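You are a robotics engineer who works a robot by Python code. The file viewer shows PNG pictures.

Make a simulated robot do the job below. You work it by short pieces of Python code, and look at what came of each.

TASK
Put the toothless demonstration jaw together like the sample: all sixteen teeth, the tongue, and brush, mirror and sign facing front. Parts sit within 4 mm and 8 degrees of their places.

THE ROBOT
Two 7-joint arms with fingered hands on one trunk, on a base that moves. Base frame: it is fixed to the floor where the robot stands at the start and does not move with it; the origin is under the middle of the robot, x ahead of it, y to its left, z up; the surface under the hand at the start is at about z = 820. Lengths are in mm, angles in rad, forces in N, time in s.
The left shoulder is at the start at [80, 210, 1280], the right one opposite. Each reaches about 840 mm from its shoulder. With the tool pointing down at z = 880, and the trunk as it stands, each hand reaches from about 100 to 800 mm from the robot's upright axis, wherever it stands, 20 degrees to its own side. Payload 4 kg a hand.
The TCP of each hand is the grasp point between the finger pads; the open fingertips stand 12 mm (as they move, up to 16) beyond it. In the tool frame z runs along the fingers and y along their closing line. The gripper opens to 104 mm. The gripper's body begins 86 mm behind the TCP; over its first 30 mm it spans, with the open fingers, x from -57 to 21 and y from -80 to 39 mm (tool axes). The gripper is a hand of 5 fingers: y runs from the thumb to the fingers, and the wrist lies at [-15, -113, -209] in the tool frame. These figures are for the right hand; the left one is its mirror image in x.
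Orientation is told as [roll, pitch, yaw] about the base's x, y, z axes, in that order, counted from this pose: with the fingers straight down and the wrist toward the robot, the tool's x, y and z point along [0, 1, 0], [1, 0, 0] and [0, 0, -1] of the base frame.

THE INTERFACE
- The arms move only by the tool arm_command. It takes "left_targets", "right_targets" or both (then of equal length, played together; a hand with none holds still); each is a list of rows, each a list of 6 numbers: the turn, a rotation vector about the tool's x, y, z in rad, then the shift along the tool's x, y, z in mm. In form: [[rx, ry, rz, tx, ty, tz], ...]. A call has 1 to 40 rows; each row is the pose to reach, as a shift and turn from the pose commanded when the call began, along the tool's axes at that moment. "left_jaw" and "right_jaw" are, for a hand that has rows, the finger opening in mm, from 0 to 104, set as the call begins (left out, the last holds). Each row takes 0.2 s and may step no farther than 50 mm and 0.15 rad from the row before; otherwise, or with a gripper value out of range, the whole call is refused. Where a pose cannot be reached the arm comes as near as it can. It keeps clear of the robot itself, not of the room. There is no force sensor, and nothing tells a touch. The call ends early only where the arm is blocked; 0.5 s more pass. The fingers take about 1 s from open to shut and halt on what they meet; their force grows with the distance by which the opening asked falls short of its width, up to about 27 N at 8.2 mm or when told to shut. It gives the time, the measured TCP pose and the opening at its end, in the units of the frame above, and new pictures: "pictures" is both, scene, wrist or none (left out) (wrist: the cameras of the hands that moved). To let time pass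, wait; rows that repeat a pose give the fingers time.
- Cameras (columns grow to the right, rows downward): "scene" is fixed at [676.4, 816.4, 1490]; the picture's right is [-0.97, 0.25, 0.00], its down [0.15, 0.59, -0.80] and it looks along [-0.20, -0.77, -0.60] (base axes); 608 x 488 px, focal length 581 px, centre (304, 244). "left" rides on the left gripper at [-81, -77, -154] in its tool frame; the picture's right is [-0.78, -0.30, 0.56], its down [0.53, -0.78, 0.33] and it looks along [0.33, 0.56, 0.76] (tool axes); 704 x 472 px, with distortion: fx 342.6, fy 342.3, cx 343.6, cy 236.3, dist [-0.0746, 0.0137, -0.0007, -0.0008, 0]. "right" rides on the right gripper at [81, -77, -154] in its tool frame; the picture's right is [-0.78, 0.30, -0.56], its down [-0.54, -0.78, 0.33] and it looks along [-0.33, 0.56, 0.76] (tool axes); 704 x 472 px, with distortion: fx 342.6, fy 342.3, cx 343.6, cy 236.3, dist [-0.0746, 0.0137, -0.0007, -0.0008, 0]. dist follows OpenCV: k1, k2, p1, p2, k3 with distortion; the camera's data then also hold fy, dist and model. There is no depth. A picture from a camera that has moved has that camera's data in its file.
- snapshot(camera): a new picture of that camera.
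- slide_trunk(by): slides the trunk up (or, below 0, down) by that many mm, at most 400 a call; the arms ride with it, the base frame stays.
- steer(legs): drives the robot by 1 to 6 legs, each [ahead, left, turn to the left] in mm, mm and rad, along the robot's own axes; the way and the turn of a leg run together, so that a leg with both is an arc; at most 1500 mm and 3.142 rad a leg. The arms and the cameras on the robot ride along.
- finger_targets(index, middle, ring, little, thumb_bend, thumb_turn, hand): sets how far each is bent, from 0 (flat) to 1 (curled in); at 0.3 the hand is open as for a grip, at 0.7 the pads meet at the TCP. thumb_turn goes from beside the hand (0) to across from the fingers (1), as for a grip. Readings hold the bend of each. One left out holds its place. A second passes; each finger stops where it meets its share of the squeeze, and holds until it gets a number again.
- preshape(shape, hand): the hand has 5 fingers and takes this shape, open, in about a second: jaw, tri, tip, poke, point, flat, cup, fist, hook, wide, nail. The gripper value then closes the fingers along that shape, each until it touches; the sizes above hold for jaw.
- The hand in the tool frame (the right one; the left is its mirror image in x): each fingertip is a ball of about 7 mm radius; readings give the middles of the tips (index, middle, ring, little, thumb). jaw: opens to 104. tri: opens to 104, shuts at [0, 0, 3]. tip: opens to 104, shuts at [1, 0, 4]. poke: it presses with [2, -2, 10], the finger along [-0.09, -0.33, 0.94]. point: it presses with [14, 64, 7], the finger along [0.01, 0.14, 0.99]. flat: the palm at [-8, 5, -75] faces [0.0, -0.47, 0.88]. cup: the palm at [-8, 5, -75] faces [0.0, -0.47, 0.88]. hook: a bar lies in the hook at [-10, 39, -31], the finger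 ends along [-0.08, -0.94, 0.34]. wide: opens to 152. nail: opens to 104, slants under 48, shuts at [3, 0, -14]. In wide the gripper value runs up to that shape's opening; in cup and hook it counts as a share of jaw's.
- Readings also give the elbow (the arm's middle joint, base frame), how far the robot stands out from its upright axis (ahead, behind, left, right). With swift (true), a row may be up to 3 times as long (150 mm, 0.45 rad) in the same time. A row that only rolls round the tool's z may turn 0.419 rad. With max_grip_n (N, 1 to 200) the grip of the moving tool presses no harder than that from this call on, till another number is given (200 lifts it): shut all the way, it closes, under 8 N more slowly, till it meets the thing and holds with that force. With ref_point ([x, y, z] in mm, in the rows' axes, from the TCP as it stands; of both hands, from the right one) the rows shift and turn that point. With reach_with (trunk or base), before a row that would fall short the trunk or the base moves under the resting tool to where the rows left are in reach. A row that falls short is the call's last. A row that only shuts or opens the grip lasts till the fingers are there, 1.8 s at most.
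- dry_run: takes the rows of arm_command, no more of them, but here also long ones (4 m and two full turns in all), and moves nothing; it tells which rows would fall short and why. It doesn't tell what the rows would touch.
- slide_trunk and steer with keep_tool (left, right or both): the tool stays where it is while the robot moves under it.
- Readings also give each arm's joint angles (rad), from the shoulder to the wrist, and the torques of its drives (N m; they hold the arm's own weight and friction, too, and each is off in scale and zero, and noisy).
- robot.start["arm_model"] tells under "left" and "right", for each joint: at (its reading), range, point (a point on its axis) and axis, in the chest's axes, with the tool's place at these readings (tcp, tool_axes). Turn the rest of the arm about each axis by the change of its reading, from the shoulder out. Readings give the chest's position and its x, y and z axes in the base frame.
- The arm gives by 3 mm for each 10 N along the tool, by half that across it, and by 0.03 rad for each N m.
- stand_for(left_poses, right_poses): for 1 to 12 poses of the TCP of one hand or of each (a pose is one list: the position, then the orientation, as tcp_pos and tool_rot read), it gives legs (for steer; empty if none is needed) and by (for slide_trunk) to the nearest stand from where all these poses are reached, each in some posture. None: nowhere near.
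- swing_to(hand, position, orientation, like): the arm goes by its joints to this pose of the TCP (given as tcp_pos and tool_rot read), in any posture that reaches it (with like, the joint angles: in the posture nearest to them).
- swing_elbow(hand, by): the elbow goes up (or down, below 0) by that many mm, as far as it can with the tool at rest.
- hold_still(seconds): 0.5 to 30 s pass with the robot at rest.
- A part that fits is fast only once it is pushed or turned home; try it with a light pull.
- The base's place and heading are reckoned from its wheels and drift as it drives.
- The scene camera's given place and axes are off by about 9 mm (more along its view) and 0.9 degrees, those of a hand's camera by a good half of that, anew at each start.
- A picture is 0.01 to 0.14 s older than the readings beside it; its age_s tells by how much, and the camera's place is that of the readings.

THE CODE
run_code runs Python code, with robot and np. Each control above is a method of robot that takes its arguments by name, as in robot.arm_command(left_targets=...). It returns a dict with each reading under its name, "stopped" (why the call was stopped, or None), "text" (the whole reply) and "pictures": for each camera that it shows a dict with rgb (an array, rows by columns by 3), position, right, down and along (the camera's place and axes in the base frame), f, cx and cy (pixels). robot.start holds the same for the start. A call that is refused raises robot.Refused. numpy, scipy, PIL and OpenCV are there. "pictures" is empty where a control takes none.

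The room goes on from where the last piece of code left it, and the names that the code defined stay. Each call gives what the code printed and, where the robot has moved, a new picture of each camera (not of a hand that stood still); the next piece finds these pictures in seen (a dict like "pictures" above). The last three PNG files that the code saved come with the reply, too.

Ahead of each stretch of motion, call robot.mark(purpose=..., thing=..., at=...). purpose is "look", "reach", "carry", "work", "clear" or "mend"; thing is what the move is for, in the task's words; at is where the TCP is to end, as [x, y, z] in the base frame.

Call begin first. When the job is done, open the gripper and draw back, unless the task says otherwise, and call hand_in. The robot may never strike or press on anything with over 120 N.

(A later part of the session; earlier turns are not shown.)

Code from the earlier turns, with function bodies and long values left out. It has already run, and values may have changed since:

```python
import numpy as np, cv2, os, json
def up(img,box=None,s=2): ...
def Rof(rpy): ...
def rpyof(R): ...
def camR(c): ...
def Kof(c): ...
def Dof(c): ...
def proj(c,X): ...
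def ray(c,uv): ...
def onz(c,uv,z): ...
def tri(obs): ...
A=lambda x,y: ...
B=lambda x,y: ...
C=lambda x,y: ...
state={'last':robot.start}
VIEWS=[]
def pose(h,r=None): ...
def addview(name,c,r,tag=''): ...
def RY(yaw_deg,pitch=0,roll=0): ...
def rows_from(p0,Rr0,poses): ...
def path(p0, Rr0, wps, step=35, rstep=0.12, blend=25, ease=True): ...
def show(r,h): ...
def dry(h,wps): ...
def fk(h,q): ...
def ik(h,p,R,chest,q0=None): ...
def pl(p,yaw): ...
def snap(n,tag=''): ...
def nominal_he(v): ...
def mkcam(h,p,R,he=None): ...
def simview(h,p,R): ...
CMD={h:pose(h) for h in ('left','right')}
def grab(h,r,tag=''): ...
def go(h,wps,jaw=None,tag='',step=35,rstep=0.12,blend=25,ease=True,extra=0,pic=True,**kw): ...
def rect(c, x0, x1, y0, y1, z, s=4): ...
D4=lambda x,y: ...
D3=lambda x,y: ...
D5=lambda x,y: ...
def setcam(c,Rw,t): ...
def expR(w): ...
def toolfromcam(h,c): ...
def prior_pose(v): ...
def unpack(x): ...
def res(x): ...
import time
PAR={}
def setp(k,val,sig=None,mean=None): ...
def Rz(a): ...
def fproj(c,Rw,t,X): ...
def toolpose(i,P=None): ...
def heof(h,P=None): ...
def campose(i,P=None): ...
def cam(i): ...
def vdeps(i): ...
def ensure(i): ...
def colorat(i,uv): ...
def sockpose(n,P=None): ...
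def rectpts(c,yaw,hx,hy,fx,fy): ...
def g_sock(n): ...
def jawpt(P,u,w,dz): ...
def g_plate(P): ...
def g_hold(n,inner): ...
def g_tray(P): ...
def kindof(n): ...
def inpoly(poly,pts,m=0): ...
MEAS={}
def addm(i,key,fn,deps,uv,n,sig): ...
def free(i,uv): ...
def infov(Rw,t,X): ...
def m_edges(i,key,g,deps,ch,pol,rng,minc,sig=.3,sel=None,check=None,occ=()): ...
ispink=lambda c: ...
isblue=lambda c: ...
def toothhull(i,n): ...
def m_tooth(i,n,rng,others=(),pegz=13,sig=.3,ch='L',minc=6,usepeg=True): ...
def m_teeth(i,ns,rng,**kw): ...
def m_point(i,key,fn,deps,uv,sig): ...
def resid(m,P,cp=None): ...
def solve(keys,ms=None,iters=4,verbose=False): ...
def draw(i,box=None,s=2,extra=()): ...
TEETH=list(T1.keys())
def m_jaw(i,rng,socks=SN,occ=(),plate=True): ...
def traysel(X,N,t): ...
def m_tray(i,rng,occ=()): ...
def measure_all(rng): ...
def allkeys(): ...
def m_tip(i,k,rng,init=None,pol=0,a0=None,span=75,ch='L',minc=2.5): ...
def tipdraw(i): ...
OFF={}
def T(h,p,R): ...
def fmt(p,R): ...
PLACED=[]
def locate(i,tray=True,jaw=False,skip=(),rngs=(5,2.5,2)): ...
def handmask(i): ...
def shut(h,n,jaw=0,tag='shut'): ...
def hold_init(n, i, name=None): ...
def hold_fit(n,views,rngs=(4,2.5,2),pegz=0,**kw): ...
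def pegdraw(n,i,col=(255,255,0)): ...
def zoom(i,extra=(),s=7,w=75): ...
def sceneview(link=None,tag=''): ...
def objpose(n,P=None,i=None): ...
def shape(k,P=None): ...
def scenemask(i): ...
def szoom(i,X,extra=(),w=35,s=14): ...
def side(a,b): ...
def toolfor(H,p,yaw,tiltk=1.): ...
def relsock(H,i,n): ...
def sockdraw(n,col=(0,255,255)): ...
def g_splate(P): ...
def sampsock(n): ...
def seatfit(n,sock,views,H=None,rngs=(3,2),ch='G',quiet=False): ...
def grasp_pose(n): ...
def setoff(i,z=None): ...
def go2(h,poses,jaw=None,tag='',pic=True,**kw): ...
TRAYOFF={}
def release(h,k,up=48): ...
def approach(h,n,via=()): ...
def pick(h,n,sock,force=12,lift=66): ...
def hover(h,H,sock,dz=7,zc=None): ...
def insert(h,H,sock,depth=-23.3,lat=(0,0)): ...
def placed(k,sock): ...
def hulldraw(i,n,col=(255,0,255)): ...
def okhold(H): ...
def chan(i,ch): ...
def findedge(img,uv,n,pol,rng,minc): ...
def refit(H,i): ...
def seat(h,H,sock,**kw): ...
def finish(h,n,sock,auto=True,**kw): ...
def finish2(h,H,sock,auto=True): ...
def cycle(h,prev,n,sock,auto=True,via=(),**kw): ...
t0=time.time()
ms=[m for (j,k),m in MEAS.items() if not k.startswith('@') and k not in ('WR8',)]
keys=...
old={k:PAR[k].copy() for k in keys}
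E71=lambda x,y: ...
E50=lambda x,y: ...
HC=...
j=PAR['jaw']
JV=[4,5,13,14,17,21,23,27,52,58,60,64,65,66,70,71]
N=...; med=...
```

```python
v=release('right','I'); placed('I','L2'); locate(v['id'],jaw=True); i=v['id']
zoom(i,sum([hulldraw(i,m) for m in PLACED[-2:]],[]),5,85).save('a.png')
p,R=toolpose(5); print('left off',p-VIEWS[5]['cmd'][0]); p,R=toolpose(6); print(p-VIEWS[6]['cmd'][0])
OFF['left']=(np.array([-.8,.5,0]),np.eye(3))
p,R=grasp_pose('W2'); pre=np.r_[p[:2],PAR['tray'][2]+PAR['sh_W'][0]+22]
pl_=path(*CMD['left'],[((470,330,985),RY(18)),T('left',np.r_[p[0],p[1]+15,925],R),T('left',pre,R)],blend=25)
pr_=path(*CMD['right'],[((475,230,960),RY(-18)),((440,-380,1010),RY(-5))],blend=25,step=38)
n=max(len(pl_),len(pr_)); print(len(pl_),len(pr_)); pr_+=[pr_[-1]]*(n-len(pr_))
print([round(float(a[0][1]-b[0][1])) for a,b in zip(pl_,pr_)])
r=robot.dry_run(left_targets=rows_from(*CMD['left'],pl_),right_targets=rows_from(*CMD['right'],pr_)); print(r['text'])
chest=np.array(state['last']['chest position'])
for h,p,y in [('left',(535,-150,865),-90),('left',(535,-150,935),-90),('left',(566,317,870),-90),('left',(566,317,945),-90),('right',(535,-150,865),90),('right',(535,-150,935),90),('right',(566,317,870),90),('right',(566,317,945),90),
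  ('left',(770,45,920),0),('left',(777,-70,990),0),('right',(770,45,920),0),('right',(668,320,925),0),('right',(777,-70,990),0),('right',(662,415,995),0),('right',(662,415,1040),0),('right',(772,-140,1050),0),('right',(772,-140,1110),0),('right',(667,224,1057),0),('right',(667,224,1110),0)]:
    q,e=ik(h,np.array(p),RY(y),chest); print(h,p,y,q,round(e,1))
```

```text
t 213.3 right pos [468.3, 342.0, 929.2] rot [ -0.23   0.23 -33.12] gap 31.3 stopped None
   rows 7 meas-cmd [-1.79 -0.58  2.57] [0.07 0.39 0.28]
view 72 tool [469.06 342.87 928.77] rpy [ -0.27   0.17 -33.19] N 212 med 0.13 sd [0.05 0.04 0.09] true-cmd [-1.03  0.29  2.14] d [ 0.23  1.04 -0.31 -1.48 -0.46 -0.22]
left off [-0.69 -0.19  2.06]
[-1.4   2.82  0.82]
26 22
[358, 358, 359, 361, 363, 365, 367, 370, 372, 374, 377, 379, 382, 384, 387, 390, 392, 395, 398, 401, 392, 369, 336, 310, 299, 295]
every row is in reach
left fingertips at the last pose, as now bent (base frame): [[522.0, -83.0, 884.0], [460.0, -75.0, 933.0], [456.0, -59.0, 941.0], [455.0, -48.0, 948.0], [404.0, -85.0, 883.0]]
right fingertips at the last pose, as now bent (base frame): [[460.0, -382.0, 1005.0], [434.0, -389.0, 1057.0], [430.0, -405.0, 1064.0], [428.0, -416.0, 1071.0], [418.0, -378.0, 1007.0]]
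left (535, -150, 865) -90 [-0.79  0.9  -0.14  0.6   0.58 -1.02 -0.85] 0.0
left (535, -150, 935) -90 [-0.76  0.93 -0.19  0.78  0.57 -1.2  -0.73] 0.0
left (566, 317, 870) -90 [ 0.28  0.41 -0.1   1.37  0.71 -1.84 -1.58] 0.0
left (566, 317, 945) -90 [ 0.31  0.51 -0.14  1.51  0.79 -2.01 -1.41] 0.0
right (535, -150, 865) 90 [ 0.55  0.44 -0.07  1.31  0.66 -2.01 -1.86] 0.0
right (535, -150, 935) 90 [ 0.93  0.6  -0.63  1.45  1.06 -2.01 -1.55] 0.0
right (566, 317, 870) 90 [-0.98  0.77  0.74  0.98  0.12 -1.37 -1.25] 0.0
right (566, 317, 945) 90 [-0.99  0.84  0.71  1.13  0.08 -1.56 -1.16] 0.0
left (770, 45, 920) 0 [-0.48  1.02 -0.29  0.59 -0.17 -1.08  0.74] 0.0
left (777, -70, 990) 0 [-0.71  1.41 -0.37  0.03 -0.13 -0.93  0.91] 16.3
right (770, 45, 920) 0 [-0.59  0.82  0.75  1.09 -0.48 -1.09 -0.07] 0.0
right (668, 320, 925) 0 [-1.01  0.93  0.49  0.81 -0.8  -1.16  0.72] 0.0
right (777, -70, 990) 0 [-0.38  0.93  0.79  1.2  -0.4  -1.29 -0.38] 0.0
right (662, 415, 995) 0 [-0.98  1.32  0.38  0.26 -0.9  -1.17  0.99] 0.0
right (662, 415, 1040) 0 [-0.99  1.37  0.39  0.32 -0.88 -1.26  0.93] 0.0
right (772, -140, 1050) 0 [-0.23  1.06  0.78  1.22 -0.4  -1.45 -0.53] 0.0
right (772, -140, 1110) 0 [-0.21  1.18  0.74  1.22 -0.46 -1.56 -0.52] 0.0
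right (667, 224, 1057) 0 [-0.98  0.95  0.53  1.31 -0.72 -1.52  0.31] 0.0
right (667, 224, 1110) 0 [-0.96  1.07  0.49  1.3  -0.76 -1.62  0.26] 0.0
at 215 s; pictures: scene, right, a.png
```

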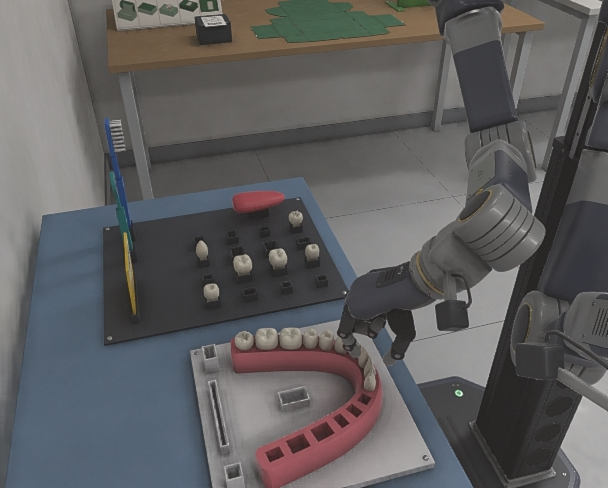

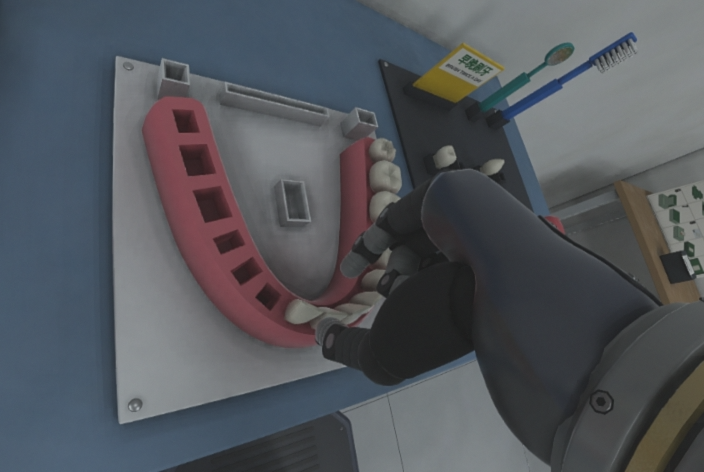

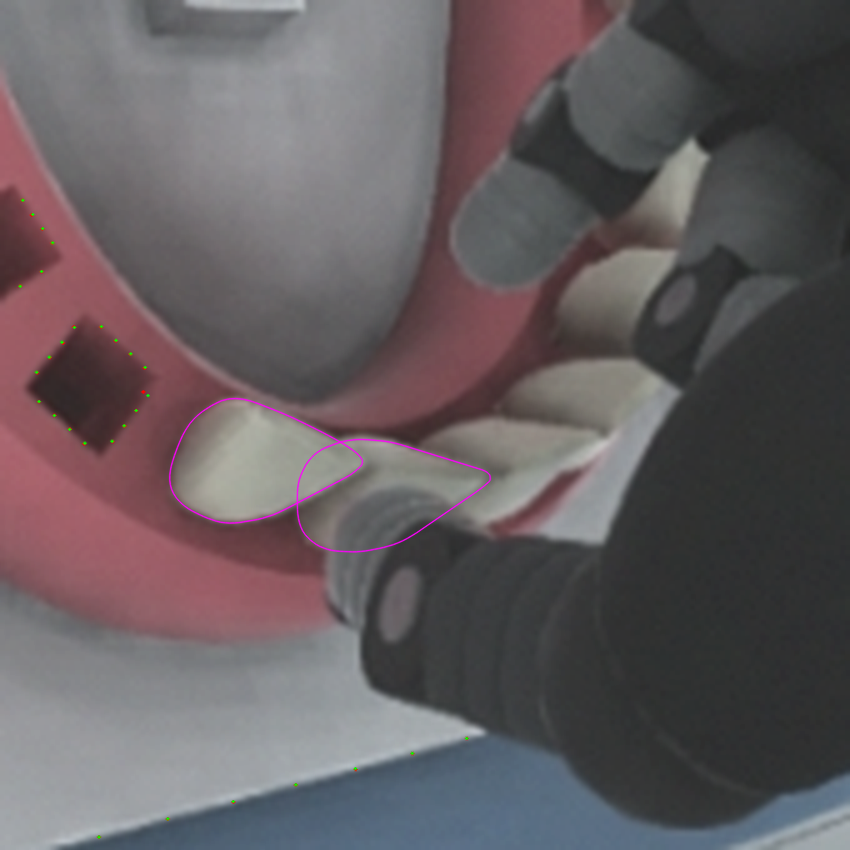

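```python
def go_both(pl_,pr_,ljaw=None,rjaw=None):
    n=max(len(pl_),len(pr_)); pl_=pl_+[pl_[-1]]*(n-len(pl_)); pr_=pr_+[pr_[-1]]*(n-len(pr_))
    a=dict(left_targets=rows_from(*CMD['left'],pl_),right_targets=rows_from(*CMD['right'],pr_))
    if ljaw is not None: a['left_jaw']=ljaw
    if rjaw is not None: a['right_jaw']=rjaw
    r=robot.arm_command(**a); state['last']=r; CMD['left']=pl_[-1]; CMD['right']=pr_[-1]; out={}
    for h in ('left','right'):
        show(r,h); v=grab(h,r,'both'); v['cmd']=CMD[h]; out[h]=v
    if r['stopped']: print(r['text']); raise RuntimeError('stopped')
    return out
p,R=grasp_pose('W2'); robot.mark(purpose='reach',thing='wisdom tooth',at=[float(x) for x in p])
o=go_both(pl_,pr_,ljaw=38); i=o['left']['id']; print(i,o['right']['id'])
locate(i); setoff(i,0); TRAYOFF['left']=OFF['left']
zoom(i,tipdraw(i),6,75).save('a.png'); draw(i,None,2).save('b.png')
```

```text
t 221.2 left pos [464.3, -84.5, 886.8] rot [0.23 0.23 1.03] gap 34.7 stopped None
t 221.2 right pos [439.2, -381.7, 1008.8] rot [ 0.34  0.23 -5.16] gap 30.8 stopped None
73 74
view 73 tool [464.15 -85.32 887.4 ] rpy [0.05 0.3  1.13] N 111 med 0.08 sd [0.04 0.06 0.09] true-cmd [-1.06 -0.79  2.14] d [ 0.08 -0.71  0.1  -2.28  1.34  0.08]
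at 221 s; pictures: scene, right, left, a.png, b.png
```

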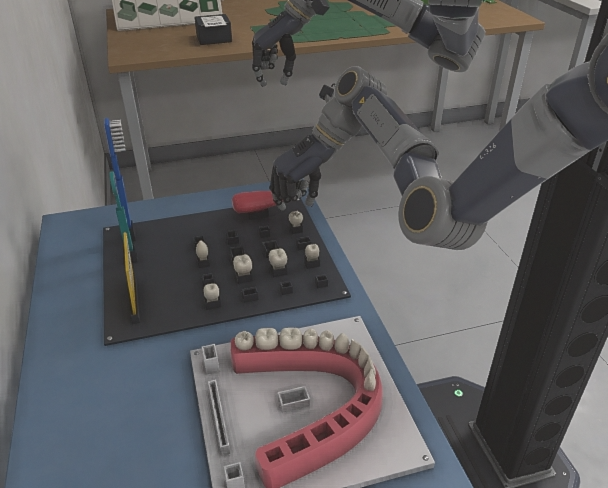

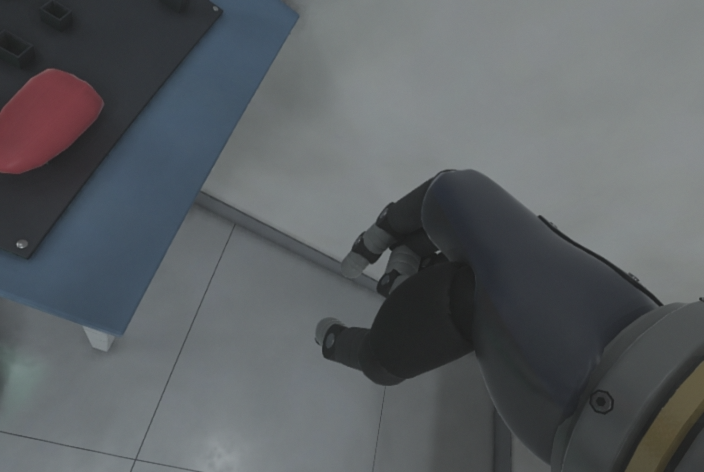

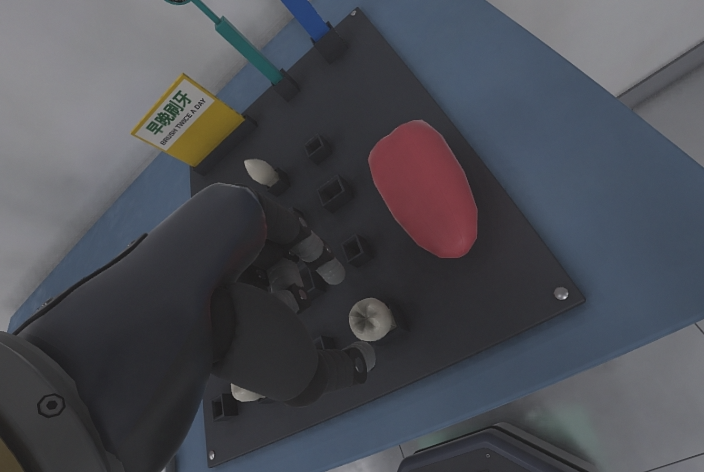

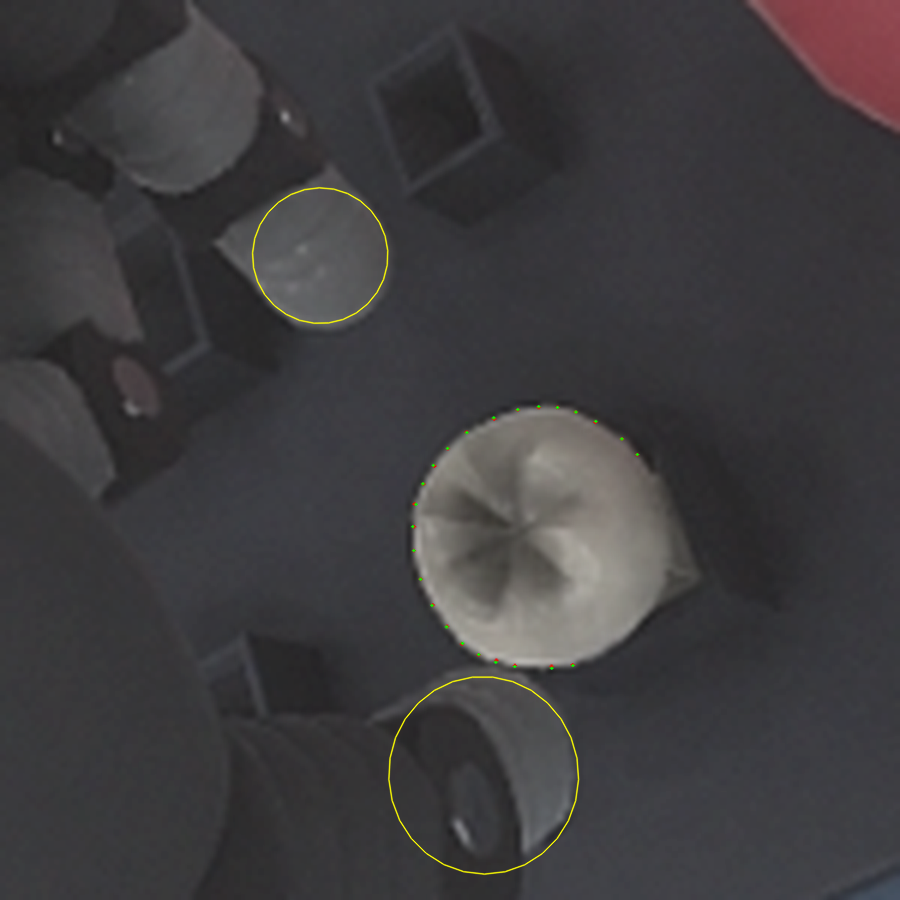

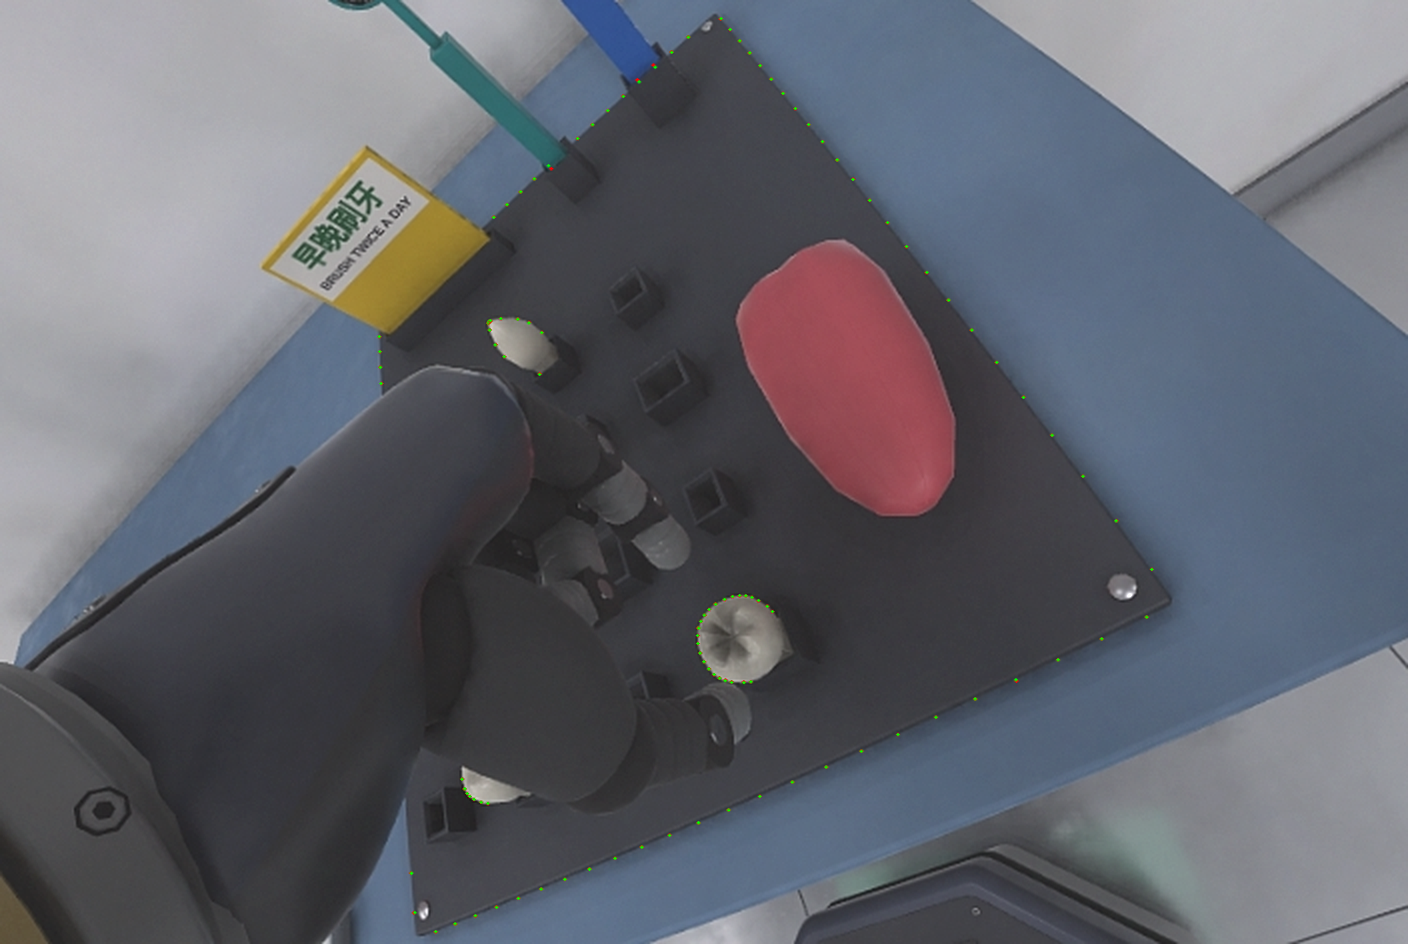

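```python
ZOFF=dict(left=1.3,right=.8)
def setoff(i,z=None):
    v=VIEWS[i]; p,R=toolpose(i); d=p-v['cmd'][0]
    if z is not None: d[2]=ZOFF[v['cam']]
    OFF[v['cam']]=(d,R@v['cmd'][1].T)
setoff(73,0); TRAYOFF['left']=OFF['left']
def zoom(i,extra=(),s=7,w=75):
    cx,cy=(335,305) if VIEWS[i]['cam']=='right' else (352,315)
    return draw(i,(cx-w,cy-w,cx+w,cy+w),s,extra)
H=finish('left','W2','L8',auto=False)
```

```text
t 222.8 left pos [462.6, -82.0, 857.6] rot [ 0.   -0.17  1.09] gap 34.7 stopped None
   rows 5 meas-cmd [-2.87  1.25  0.31] [ 0.05  0.13 -0.29]
t 224.3 left pos [462.7, -81.7, 857.9] rot [ 0.   -0.17  1.09] gap 20.3 stopped None
   tips [0.3, 18.7, 3.6] [0.2, -17.7, 2.4]
   view 75
view 75 tool [462.78 -83.05 858.41] rpy [ 0.07 -0.07  1.16] N 87 med 0.08 sd [0.04 0.07 0.18] true-cmd [-2.69  0.19  1.12] d [-0.35 -0.46  0.41  0.56  2.17  0.67]
   before [  1.87  -1.06 -34.62]
t 225.7 left pos [464.4, -81.9, 922.8] rot [ 0.   -0.17  1.09] gap 20.3 stopped None
   rows 5 meas-cmd [-1.07  1.35 -0.49] [ 0.05  0.13 -0.29]
view 76 tool [463.58 -82.41 923.79] rpy [-0.01 -0.15  1.18] N 80 med 0.08 sd [0.07 0.14 0.2 ] true-cmd [-1.89  0.84  0.5 ] d [-0.97 -0.61  0.78 -0.99  0.79 -0.33]
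@W2 foot [  1.05  -1.73 -33.98] yaw,tiltx,tilty [ 0.39 -0.18  1.15] sd [0.17 0.18 0.46] [0.75 0.35 0.42] N 34 med 0.09
   tips [ 0.3 18.7  3.6] [ -1.  -17.4   2.8] gap 20.3
t 230.5 left pos [613.5, 411.2, 905.6] rot [  0.34  -1.15 -77.75] gap 20.2 stopped None
   rows 22 meas-cmd [-1.31  0.34  0.61] [ 0.09 -0.    0.19]
view 77 tool [614.68 411.46 906.15] rpy [  0.32  -1.11 -77.8 ] N 205 med 0.15 sd [0.04 0.03 0.09] true-cmd [-0.13  0.6   1.16] d [ 0.97 -0.36 -0.16  0.46  0.33 -1.35]
  peg foot vs socket (across, along, up) [0.59 1.76 6.85] tilt/yaw [0.14 0.04 0.34]
@W2 foot [  1.15  -1.93 -34.38] yaw,tiltx,tilty [1.55 0.81 0.3 ] sd [0.14 0.15 0.35] [0.7  0.31 0.41] N 34 med 0.13
   change [ 0.1  -0.19 -0.4 ] [ 1.16  0.99 -0.86]
  peg foot vs socket (across, along, up) [0.64 1.5  6.45] tilt/yaw [ 1.12 -0.83  1.51]
NOT INSERTED
at 231 s; pictures: scene, left, a.png, b.png
```

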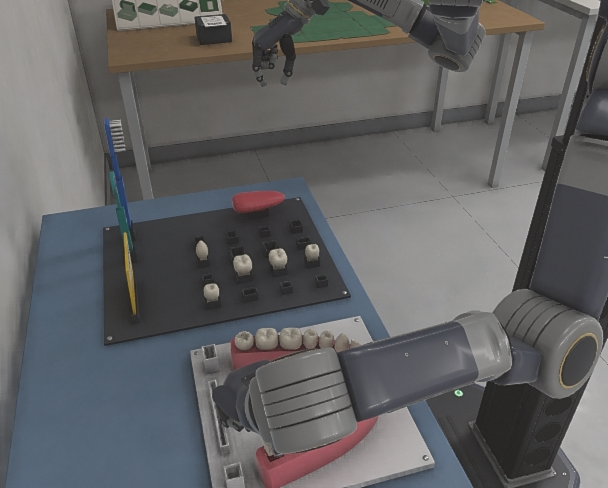

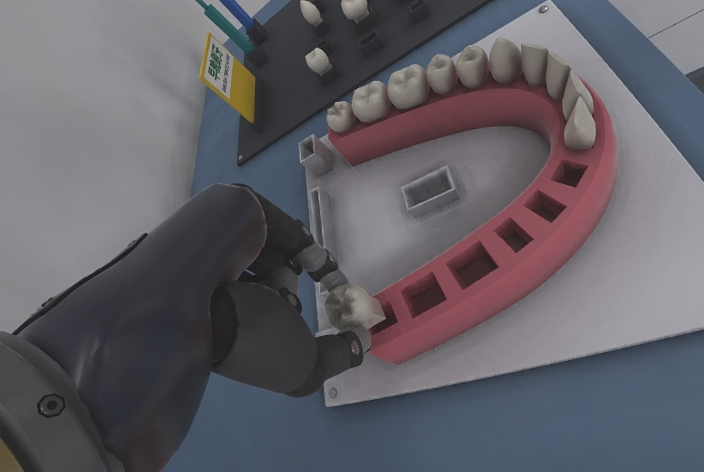

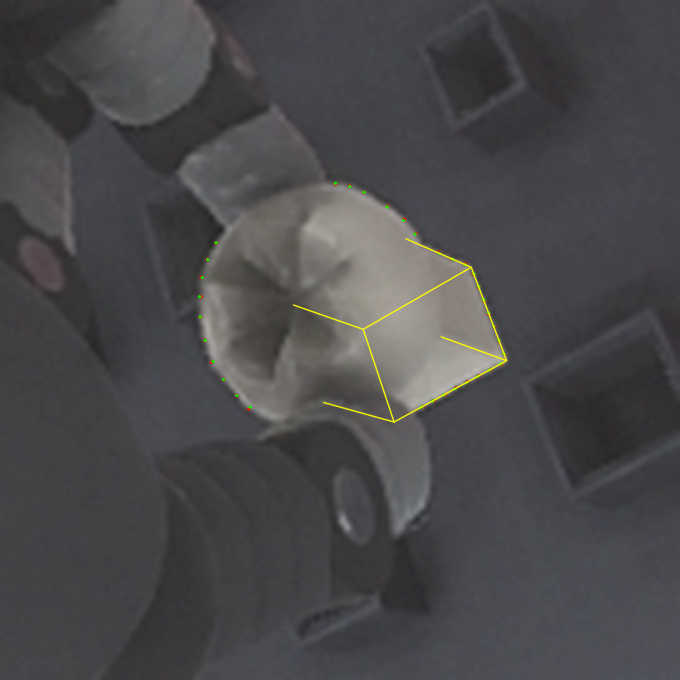

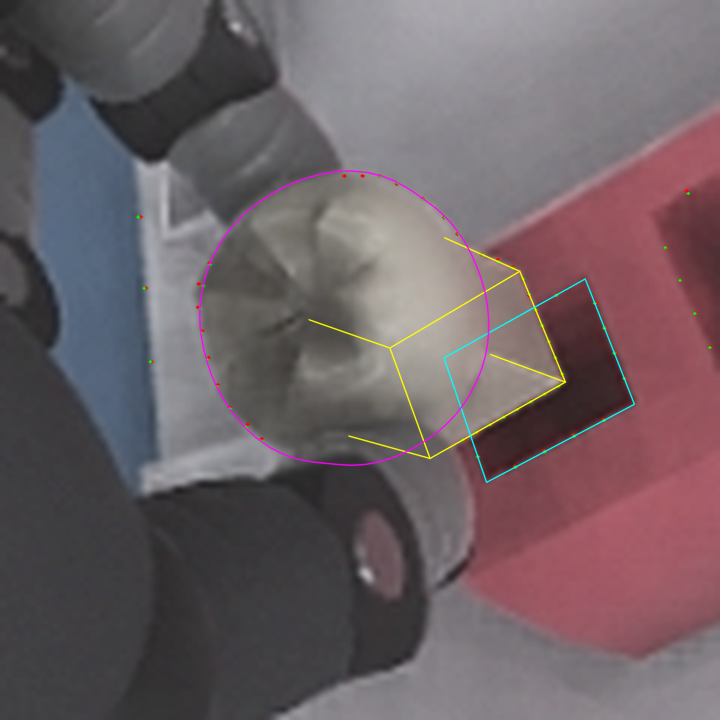

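```python
insert.__defaults__=(-22.6,(0,0))
v,d=seat('left',H,'L8')
```

```text
t 232.2 left pos [612.4, 410.5, 877.6] rot [ -0.63  -0.52 -79.58] gap 21.5 stopped None
   rows 7 meas-cmd [-1.53 -0.31  1.82] [-0.07 -0.19 -0.14]
view 78 tool [613.51 411.3  876.53] rpy [ -0.78  -0.72 -79.54] N 164 med 0.24 sd [0.03 0.04 0.1 ] true-cmd [-0.43  0.5   0.75] d [ 1.    0.59 -1.   -3.43  1.76 -0.2 ]
  peg foot vs socket (across, along, up) [  0.26  -0.31 -23.14] tilt/yaw [ 0.01 -0.43 -0.24]
   tips [ 0.3 18.7  3.6] [  0.1 -16.8   3.3] gap 21.5
at 232 s; pictures: scene, left, c.png
```

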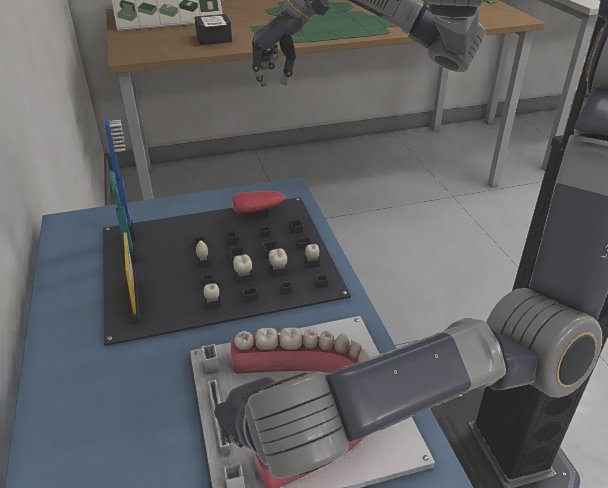

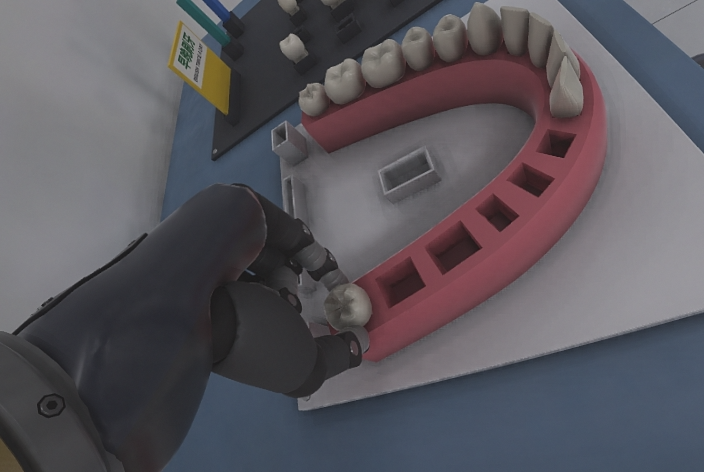

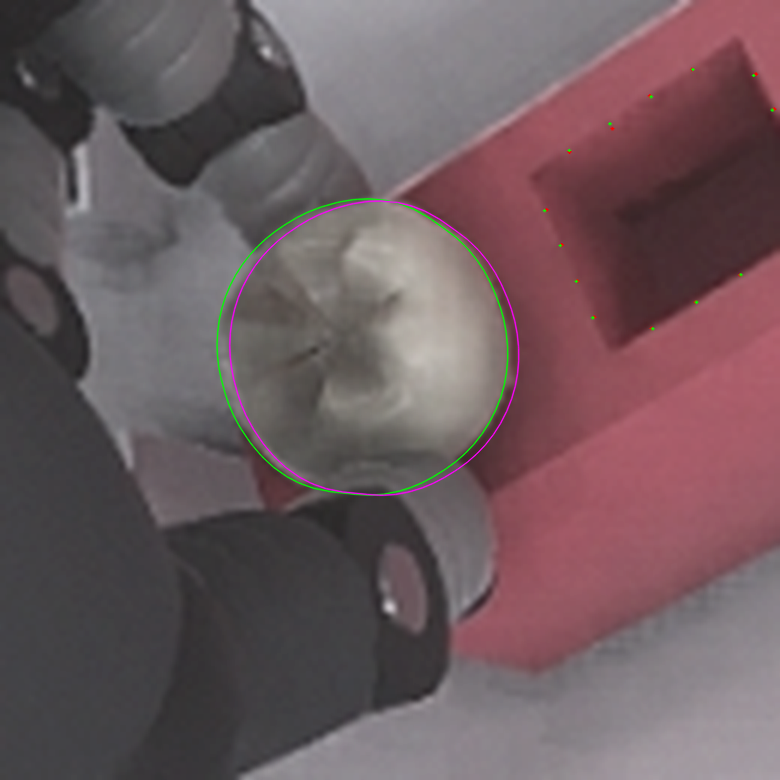

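```python
H=cycle('left',('W','L8'),'M1','L7')
```

```text
t 234.8 left pos [613.0, 411.5, 926.3] rot [ -0.52  -0.52 -79.58] gap 37.4 stopped None
   rows 7 meas-cmd [-0.93  0.69  2.52] [-0.05 -0.3  -0.14]
view 79 tool [613.58 412.42 926.11] rpy [ -0.66  -0.58 -79.57] N 224 med 0.18 sd [0.05 0.04 0.1 ] true-cmd [-0.35  1.61  2.34] d [ 1.16  0.71 -0.22 -0.48  1.53 -0.73]
t 238.3 left pos [585.7, 31.9, 885.1] rot [-0.06 -0.4   1.32] gap 41.4 stopped None
   rows 15 meas-cmd [-1.63  0.19 -0.04] [-0.   -0.1  -0.06]
view 80 tool [586.07  31.37 884.83] rpy [-0.1  -0.32  1.37] N 106 med 0.11 sd [0.03 0.05 0.08] true-cmd [-1.26 -0.34 -0.31] d [ 0.45 -0.94 -0.59 -1.78  1.52  0.17]
t 239.5 left pos [586.5, 31.6, 857.7] rot [0.23 0.06 1.2 ] gap 41.4 stopped None
   rows 5 meas-cmd [-1.03  0.34 -0.09] [ 0.18  0.04 -0.06]
t 241.0 left pos [586.5, 31.6, 857.8] rot [0.23 0.06 1.2 ] gap 24.3 stopped None
   tips [0.5, 18.1, 3.6] [0.1, -21.4, 3.6]
   view 81
view 81 tool [586.51  30.81 858.45] rpy [0.07 0.23 1.32] N 79 med 0.11 sd [0.03 0.05 0.08] true-cmd [-1.01 -0.45  0.66] d [-0.05 -1.36 -0.22 -2.41  2.57  0.48]
   before [  0.2    0.07 -34.66]
t 242.4 left pos [585.9, 31.7, 924.3] rot [0.11 0.06 1.2 ] gap 23.2 stopped None
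   rows 5 meas-cmd [-1.63  0.44  0.51] [ 0.07  0.04 -0.06]
view 82 tool [586.19  31.79 925.26] rpy [0.01 0.16 1.29] N 84 med 0.09 sd [0.06 0.09 0.11] true-cmd [-1.34  0.53  1.47] d [ 0.51 -0.09 -0.19 -1.6   0.81  0.47]
@M1 foot [ -0.37   0.19 -34.79] yaw,tiltx,tilty [-0.98 -0.18 -0.47] sd [0.15 0.18 0.49] [0.51 0.37 0.55] N 34 med 0.06
   tips [-1.5 17.9  3.6] [  0.1 -21.4   3.6] gap 23.2
t 246.6 left pos [579.7, 402.8, 907.3] rot [  0.29   0.29 -75.34] gap 23.4 stopped None
   rows 19 meas-cmd [-1.44  1.46  1.48] [-0.04 -0.12  0.31]
view 83 tool [580.69 403.2  907.96] rpy [  0.23   0.37 -75.34] N 198 med 0.09 sd [0.04 0.03 0.09] true-cmd [-0.45  1.86  2.14] d [1.35 0.6  0.09 0.89 1.56 0.27]
  peg foot vs socket (across, along, up) [-1.25  0.01  7.84] tilt/yaw [ 0.05 -0.1   0.18]
@M1 foot [ -0.3    0.36 -35.41] yaw,tiltx,tilty [-0.38  0.49 -0.18] sd [0.13 0.14 0.35] [0.49 0.3  0.37] N 41 med 0.10
   change [ 0.07  0.17 -0.63] [0.6  0.67 0.3 ]
  peg foot vs socket (across, along, up) [-1.16  0.14  7.21] tilt/yaw [0.72 0.2  0.78]
t 248.2 left pos [582.1, 401.7, 878.5] rot [ -0.52   0.11 -76.32] gap 23.4 stopped None
   rows 7 meas-cmd [0.48 1.32 1.65] [-0.04 -0.03  0.12]
view 84 tool [581.51 402.58 878.31] rpy [ -0.55   0.23 -76.37] N 165 med 0.11 sd [0.03 0.03 0.08] true-cmd [-0.11  2.2   1.46] d [-0.11  0.31 -0.11  0.93  0.65 -0.72]
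  peg foot vs socket (across, along, up) [ -0.28   0.37 -22.44] tilt/yaw [-0.07  0.05 -0.25]
   tips [-1.5 17.9  3.6] [ -0.5 -20.8   2.9] gap 23.4
at 248 s; pictures: scene, left, a.png, b.png, c.png
```

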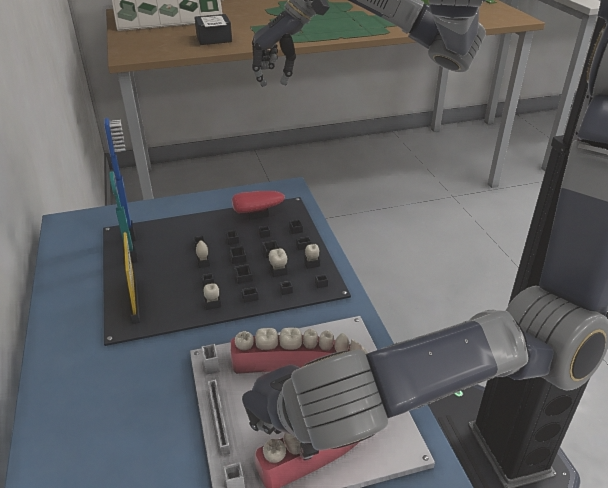

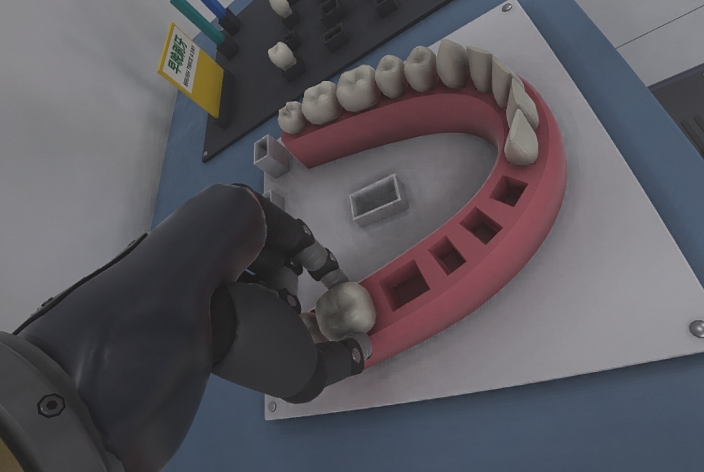

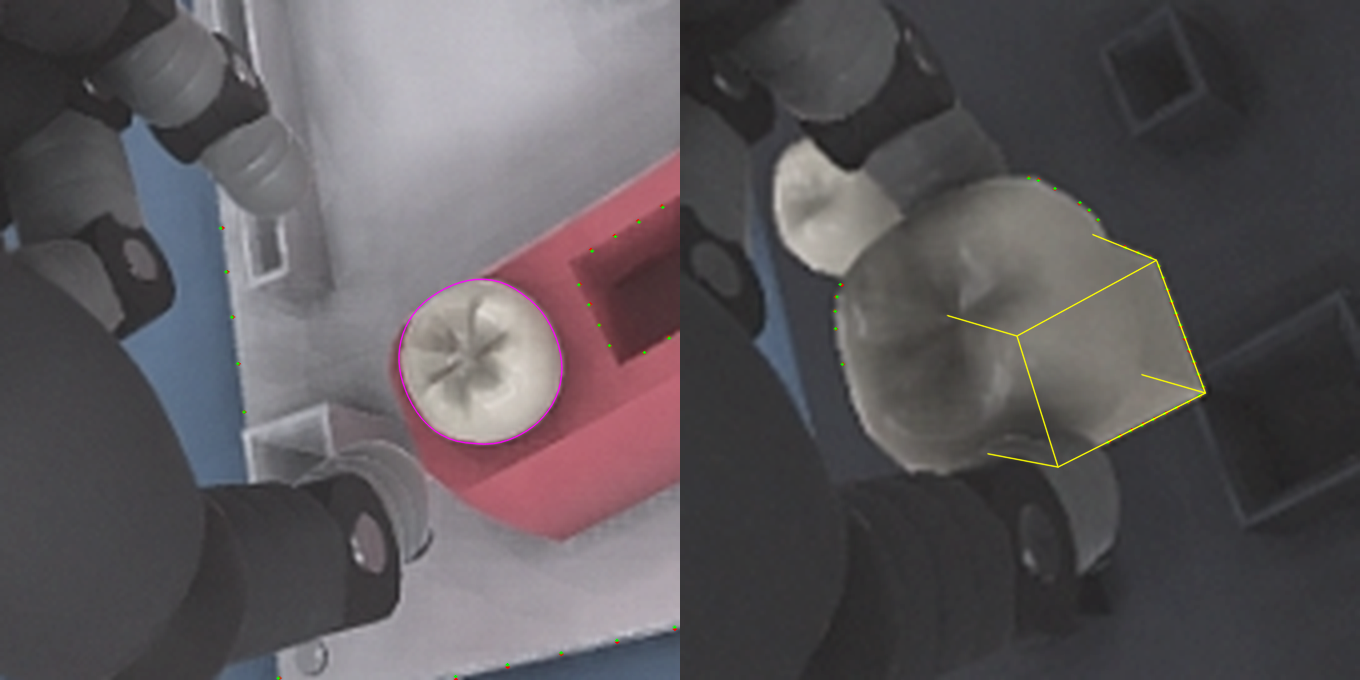

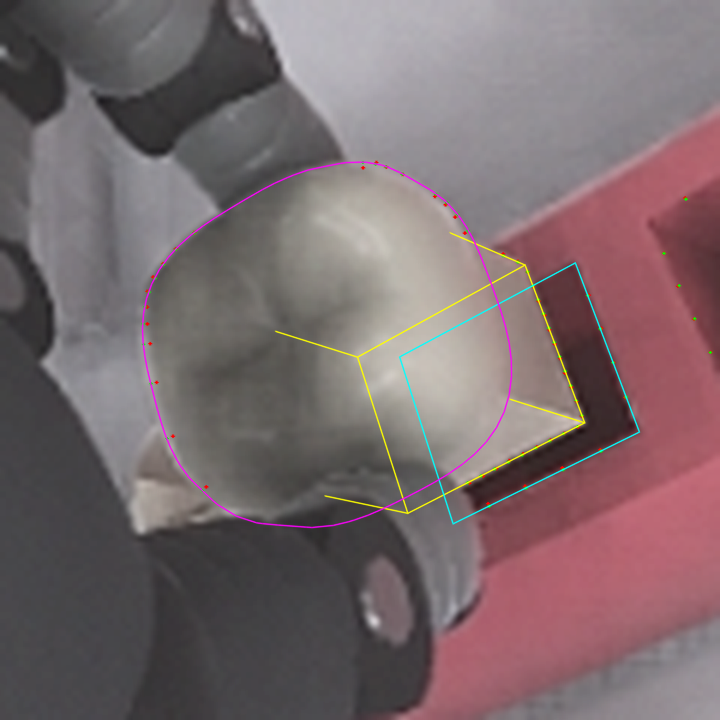

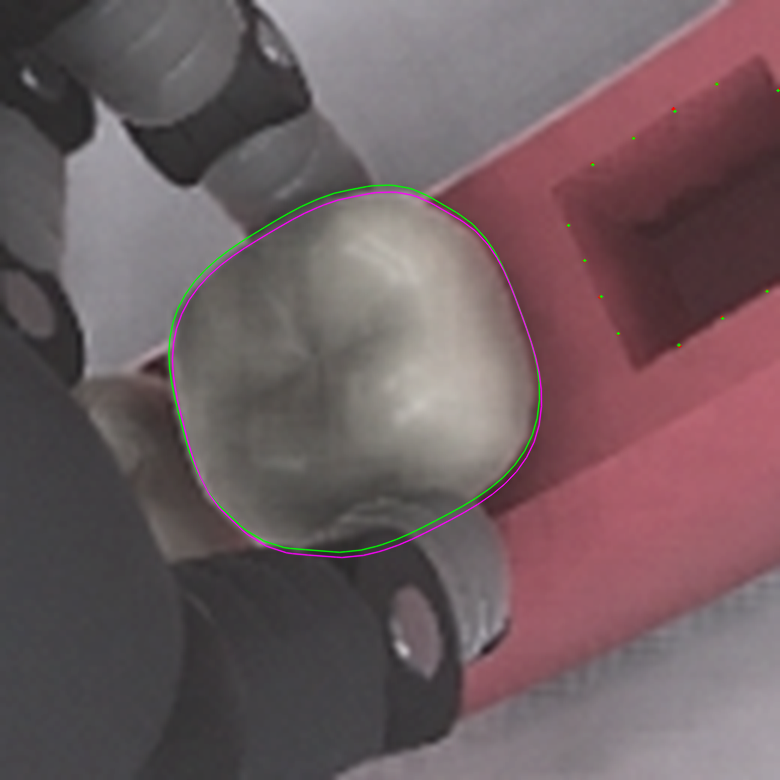

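```python
H=cycle('left',('M','L7'),'M3','L6')
```

```text
t 250.8 left pos [582.1, 402.1, 926.5] rot [ -0.4    0.23 -76.32] gap 41.1 stopped None
   rows 7 meas-cmd [0.48 1.72 1.65] [ 0.1  -0.11  0.12]
view 85 tool [581.98 401.97 926.73] rpy [ -0.5    0.29 -76.34] N 198 med 0.09 sd [0.05 0.04 0.1 ] true-cmd [0.36 1.59 1.88] d [ 0.02  0.14  0.04  0.25  0.89 -0.52]
t 254.1 left pos [523.1, 29.8, 885.0] rot [ 0.4  -0.11  1.26] gap 41.1 stopped None
   rows 15 meas-cmd [-2.3  -0.07 -0.14] [ 0.36 -0.13 -0.01]
view 86 tool [523.67  30.15 886.47] rpy [0.28 0.05 1.35] N 103 med 0.16 sd [0.03 0.06 0.09] true-cmd [-1.73  0.28  1.33] d [ 0.3  -0.11  0.95 -1.91  1.91  1.25]
t 255.4 left pos [523.4, 29.2, 856.8] rot [0.   0.34 1.15] gap 41.1 stopped None
   rows 5 meas-cmd [-2.47 -0.05 -0.99] [ 0.23  0.38 -0.03]
t 257.1 left pos [523.8, 29.6, 856.8] rot [0.   0.23 1.15] gap 27.6 stopped None
   tips [-1.0, 19.6, 3.9] [-0.5, -19.8, 2.8]
   view 87
view 87 tool [524.43  28.79 857.92] rpy [-0.19  0.31  1.29] N 76 med 0.11 sd [0.03 0.06 0.1 ] true-cmd [-1.44 -0.46  0.13] d [ 0.3  -1.06  0.44 -2.52  1.41  1.42]
   before [  0.21   0.87 -34.13]
t 258.5 left pos [524.9, 29.8, 923.3] rot [-0.11  0.23  1.15] gap 27.6 stopped None
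   rows 5 meas-cmd [-0.97  0.55 -0.49] [ 0.11  0.27 -0.03]
view 88 tool [524.98  29.74 923.57] rpy [-0.28  0.21  1.24] N 79 med 0.10 sd [0.06 0.09 0.13] true-cmd [-0.89  0.5  -0.22] d [ 0.39 -0.02  0.56 -2.67  0.45  0.96]
@M3 foot [  0.08   0.93 -33.87] yaw,tiltx,tilty [-0.5  -1.    1.11] sd [0.19 0.21 0.54] [0.57 0.34 0.52] N 31 med 0.11
   tips [-1.  19.6  3.9] [  0.2 -20.    2.5] gap 27.6
t 262.5 left pos [546.4, 392.7, 905.6] rot [  0.69  -1.03 -73.11] gap 27.5 stopped None
   rows 18 meas-cmd [-0.53  0.43  0.72] [0.01 0.28 0.13]
view 89 tool [547.47 393.35 905.82] rpy [  0.79  -1.02 -73.04] N 185 med 0.09 sd [0.04 0.03 0.08] true-cmd [0.54 1.08 0.94] d [0.84 1.13 0.42 1.12 0.03 0.26]
  peg foot vs socket (across, along, up) [0.99 0.61 6.63] tilt/yaw [-0.21  0.09 -0.12]
@M3 foot [  0.05   1.04 -33.85] yaw,tiltx,tilty [-0.6  -0.2   0.05] sd [0.15 0.16 0.38] [0.56 0.34 0.44] N 30 med 0.06
   change [-0.03  0.11  0.02] [-0.1   0.8  -1.05]
  peg foot vs socket (across, along, up) [0.88 0.67 6.65] tilt/yaw [ 0.6  -0.96 -0.22]
t 264.1 left pos [545.4, 393.1, 876.2] rot [  0.11   0.06 -73.05] gap 27.0 stopped None
   rows 7 meas-cmd [-1.08  0.57  0.92] [ 0.13  0.29 -0.03]
view 90 tool [546.24 394.09 877.43] rpy [  0.08   0.02 -73.04] N 163 med 0.13 sd [0.03 0.03 0.07] true-cmd [-0.24  1.56  2.14] d [ 1.5   0.81  0.32  0.56  1.   -0.14]
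  peg foot vs socket (across, along, up) [ -0.72  -0.67 -21.76] tilt/yaw [-0.13  0.08 -0.22]
   tips [ 0.  18.6  4.6] [ -0.7 -19.6   2.9] gap 27.0
at 264 s; pictures: scene, left, a.png, b.png, c.png
```

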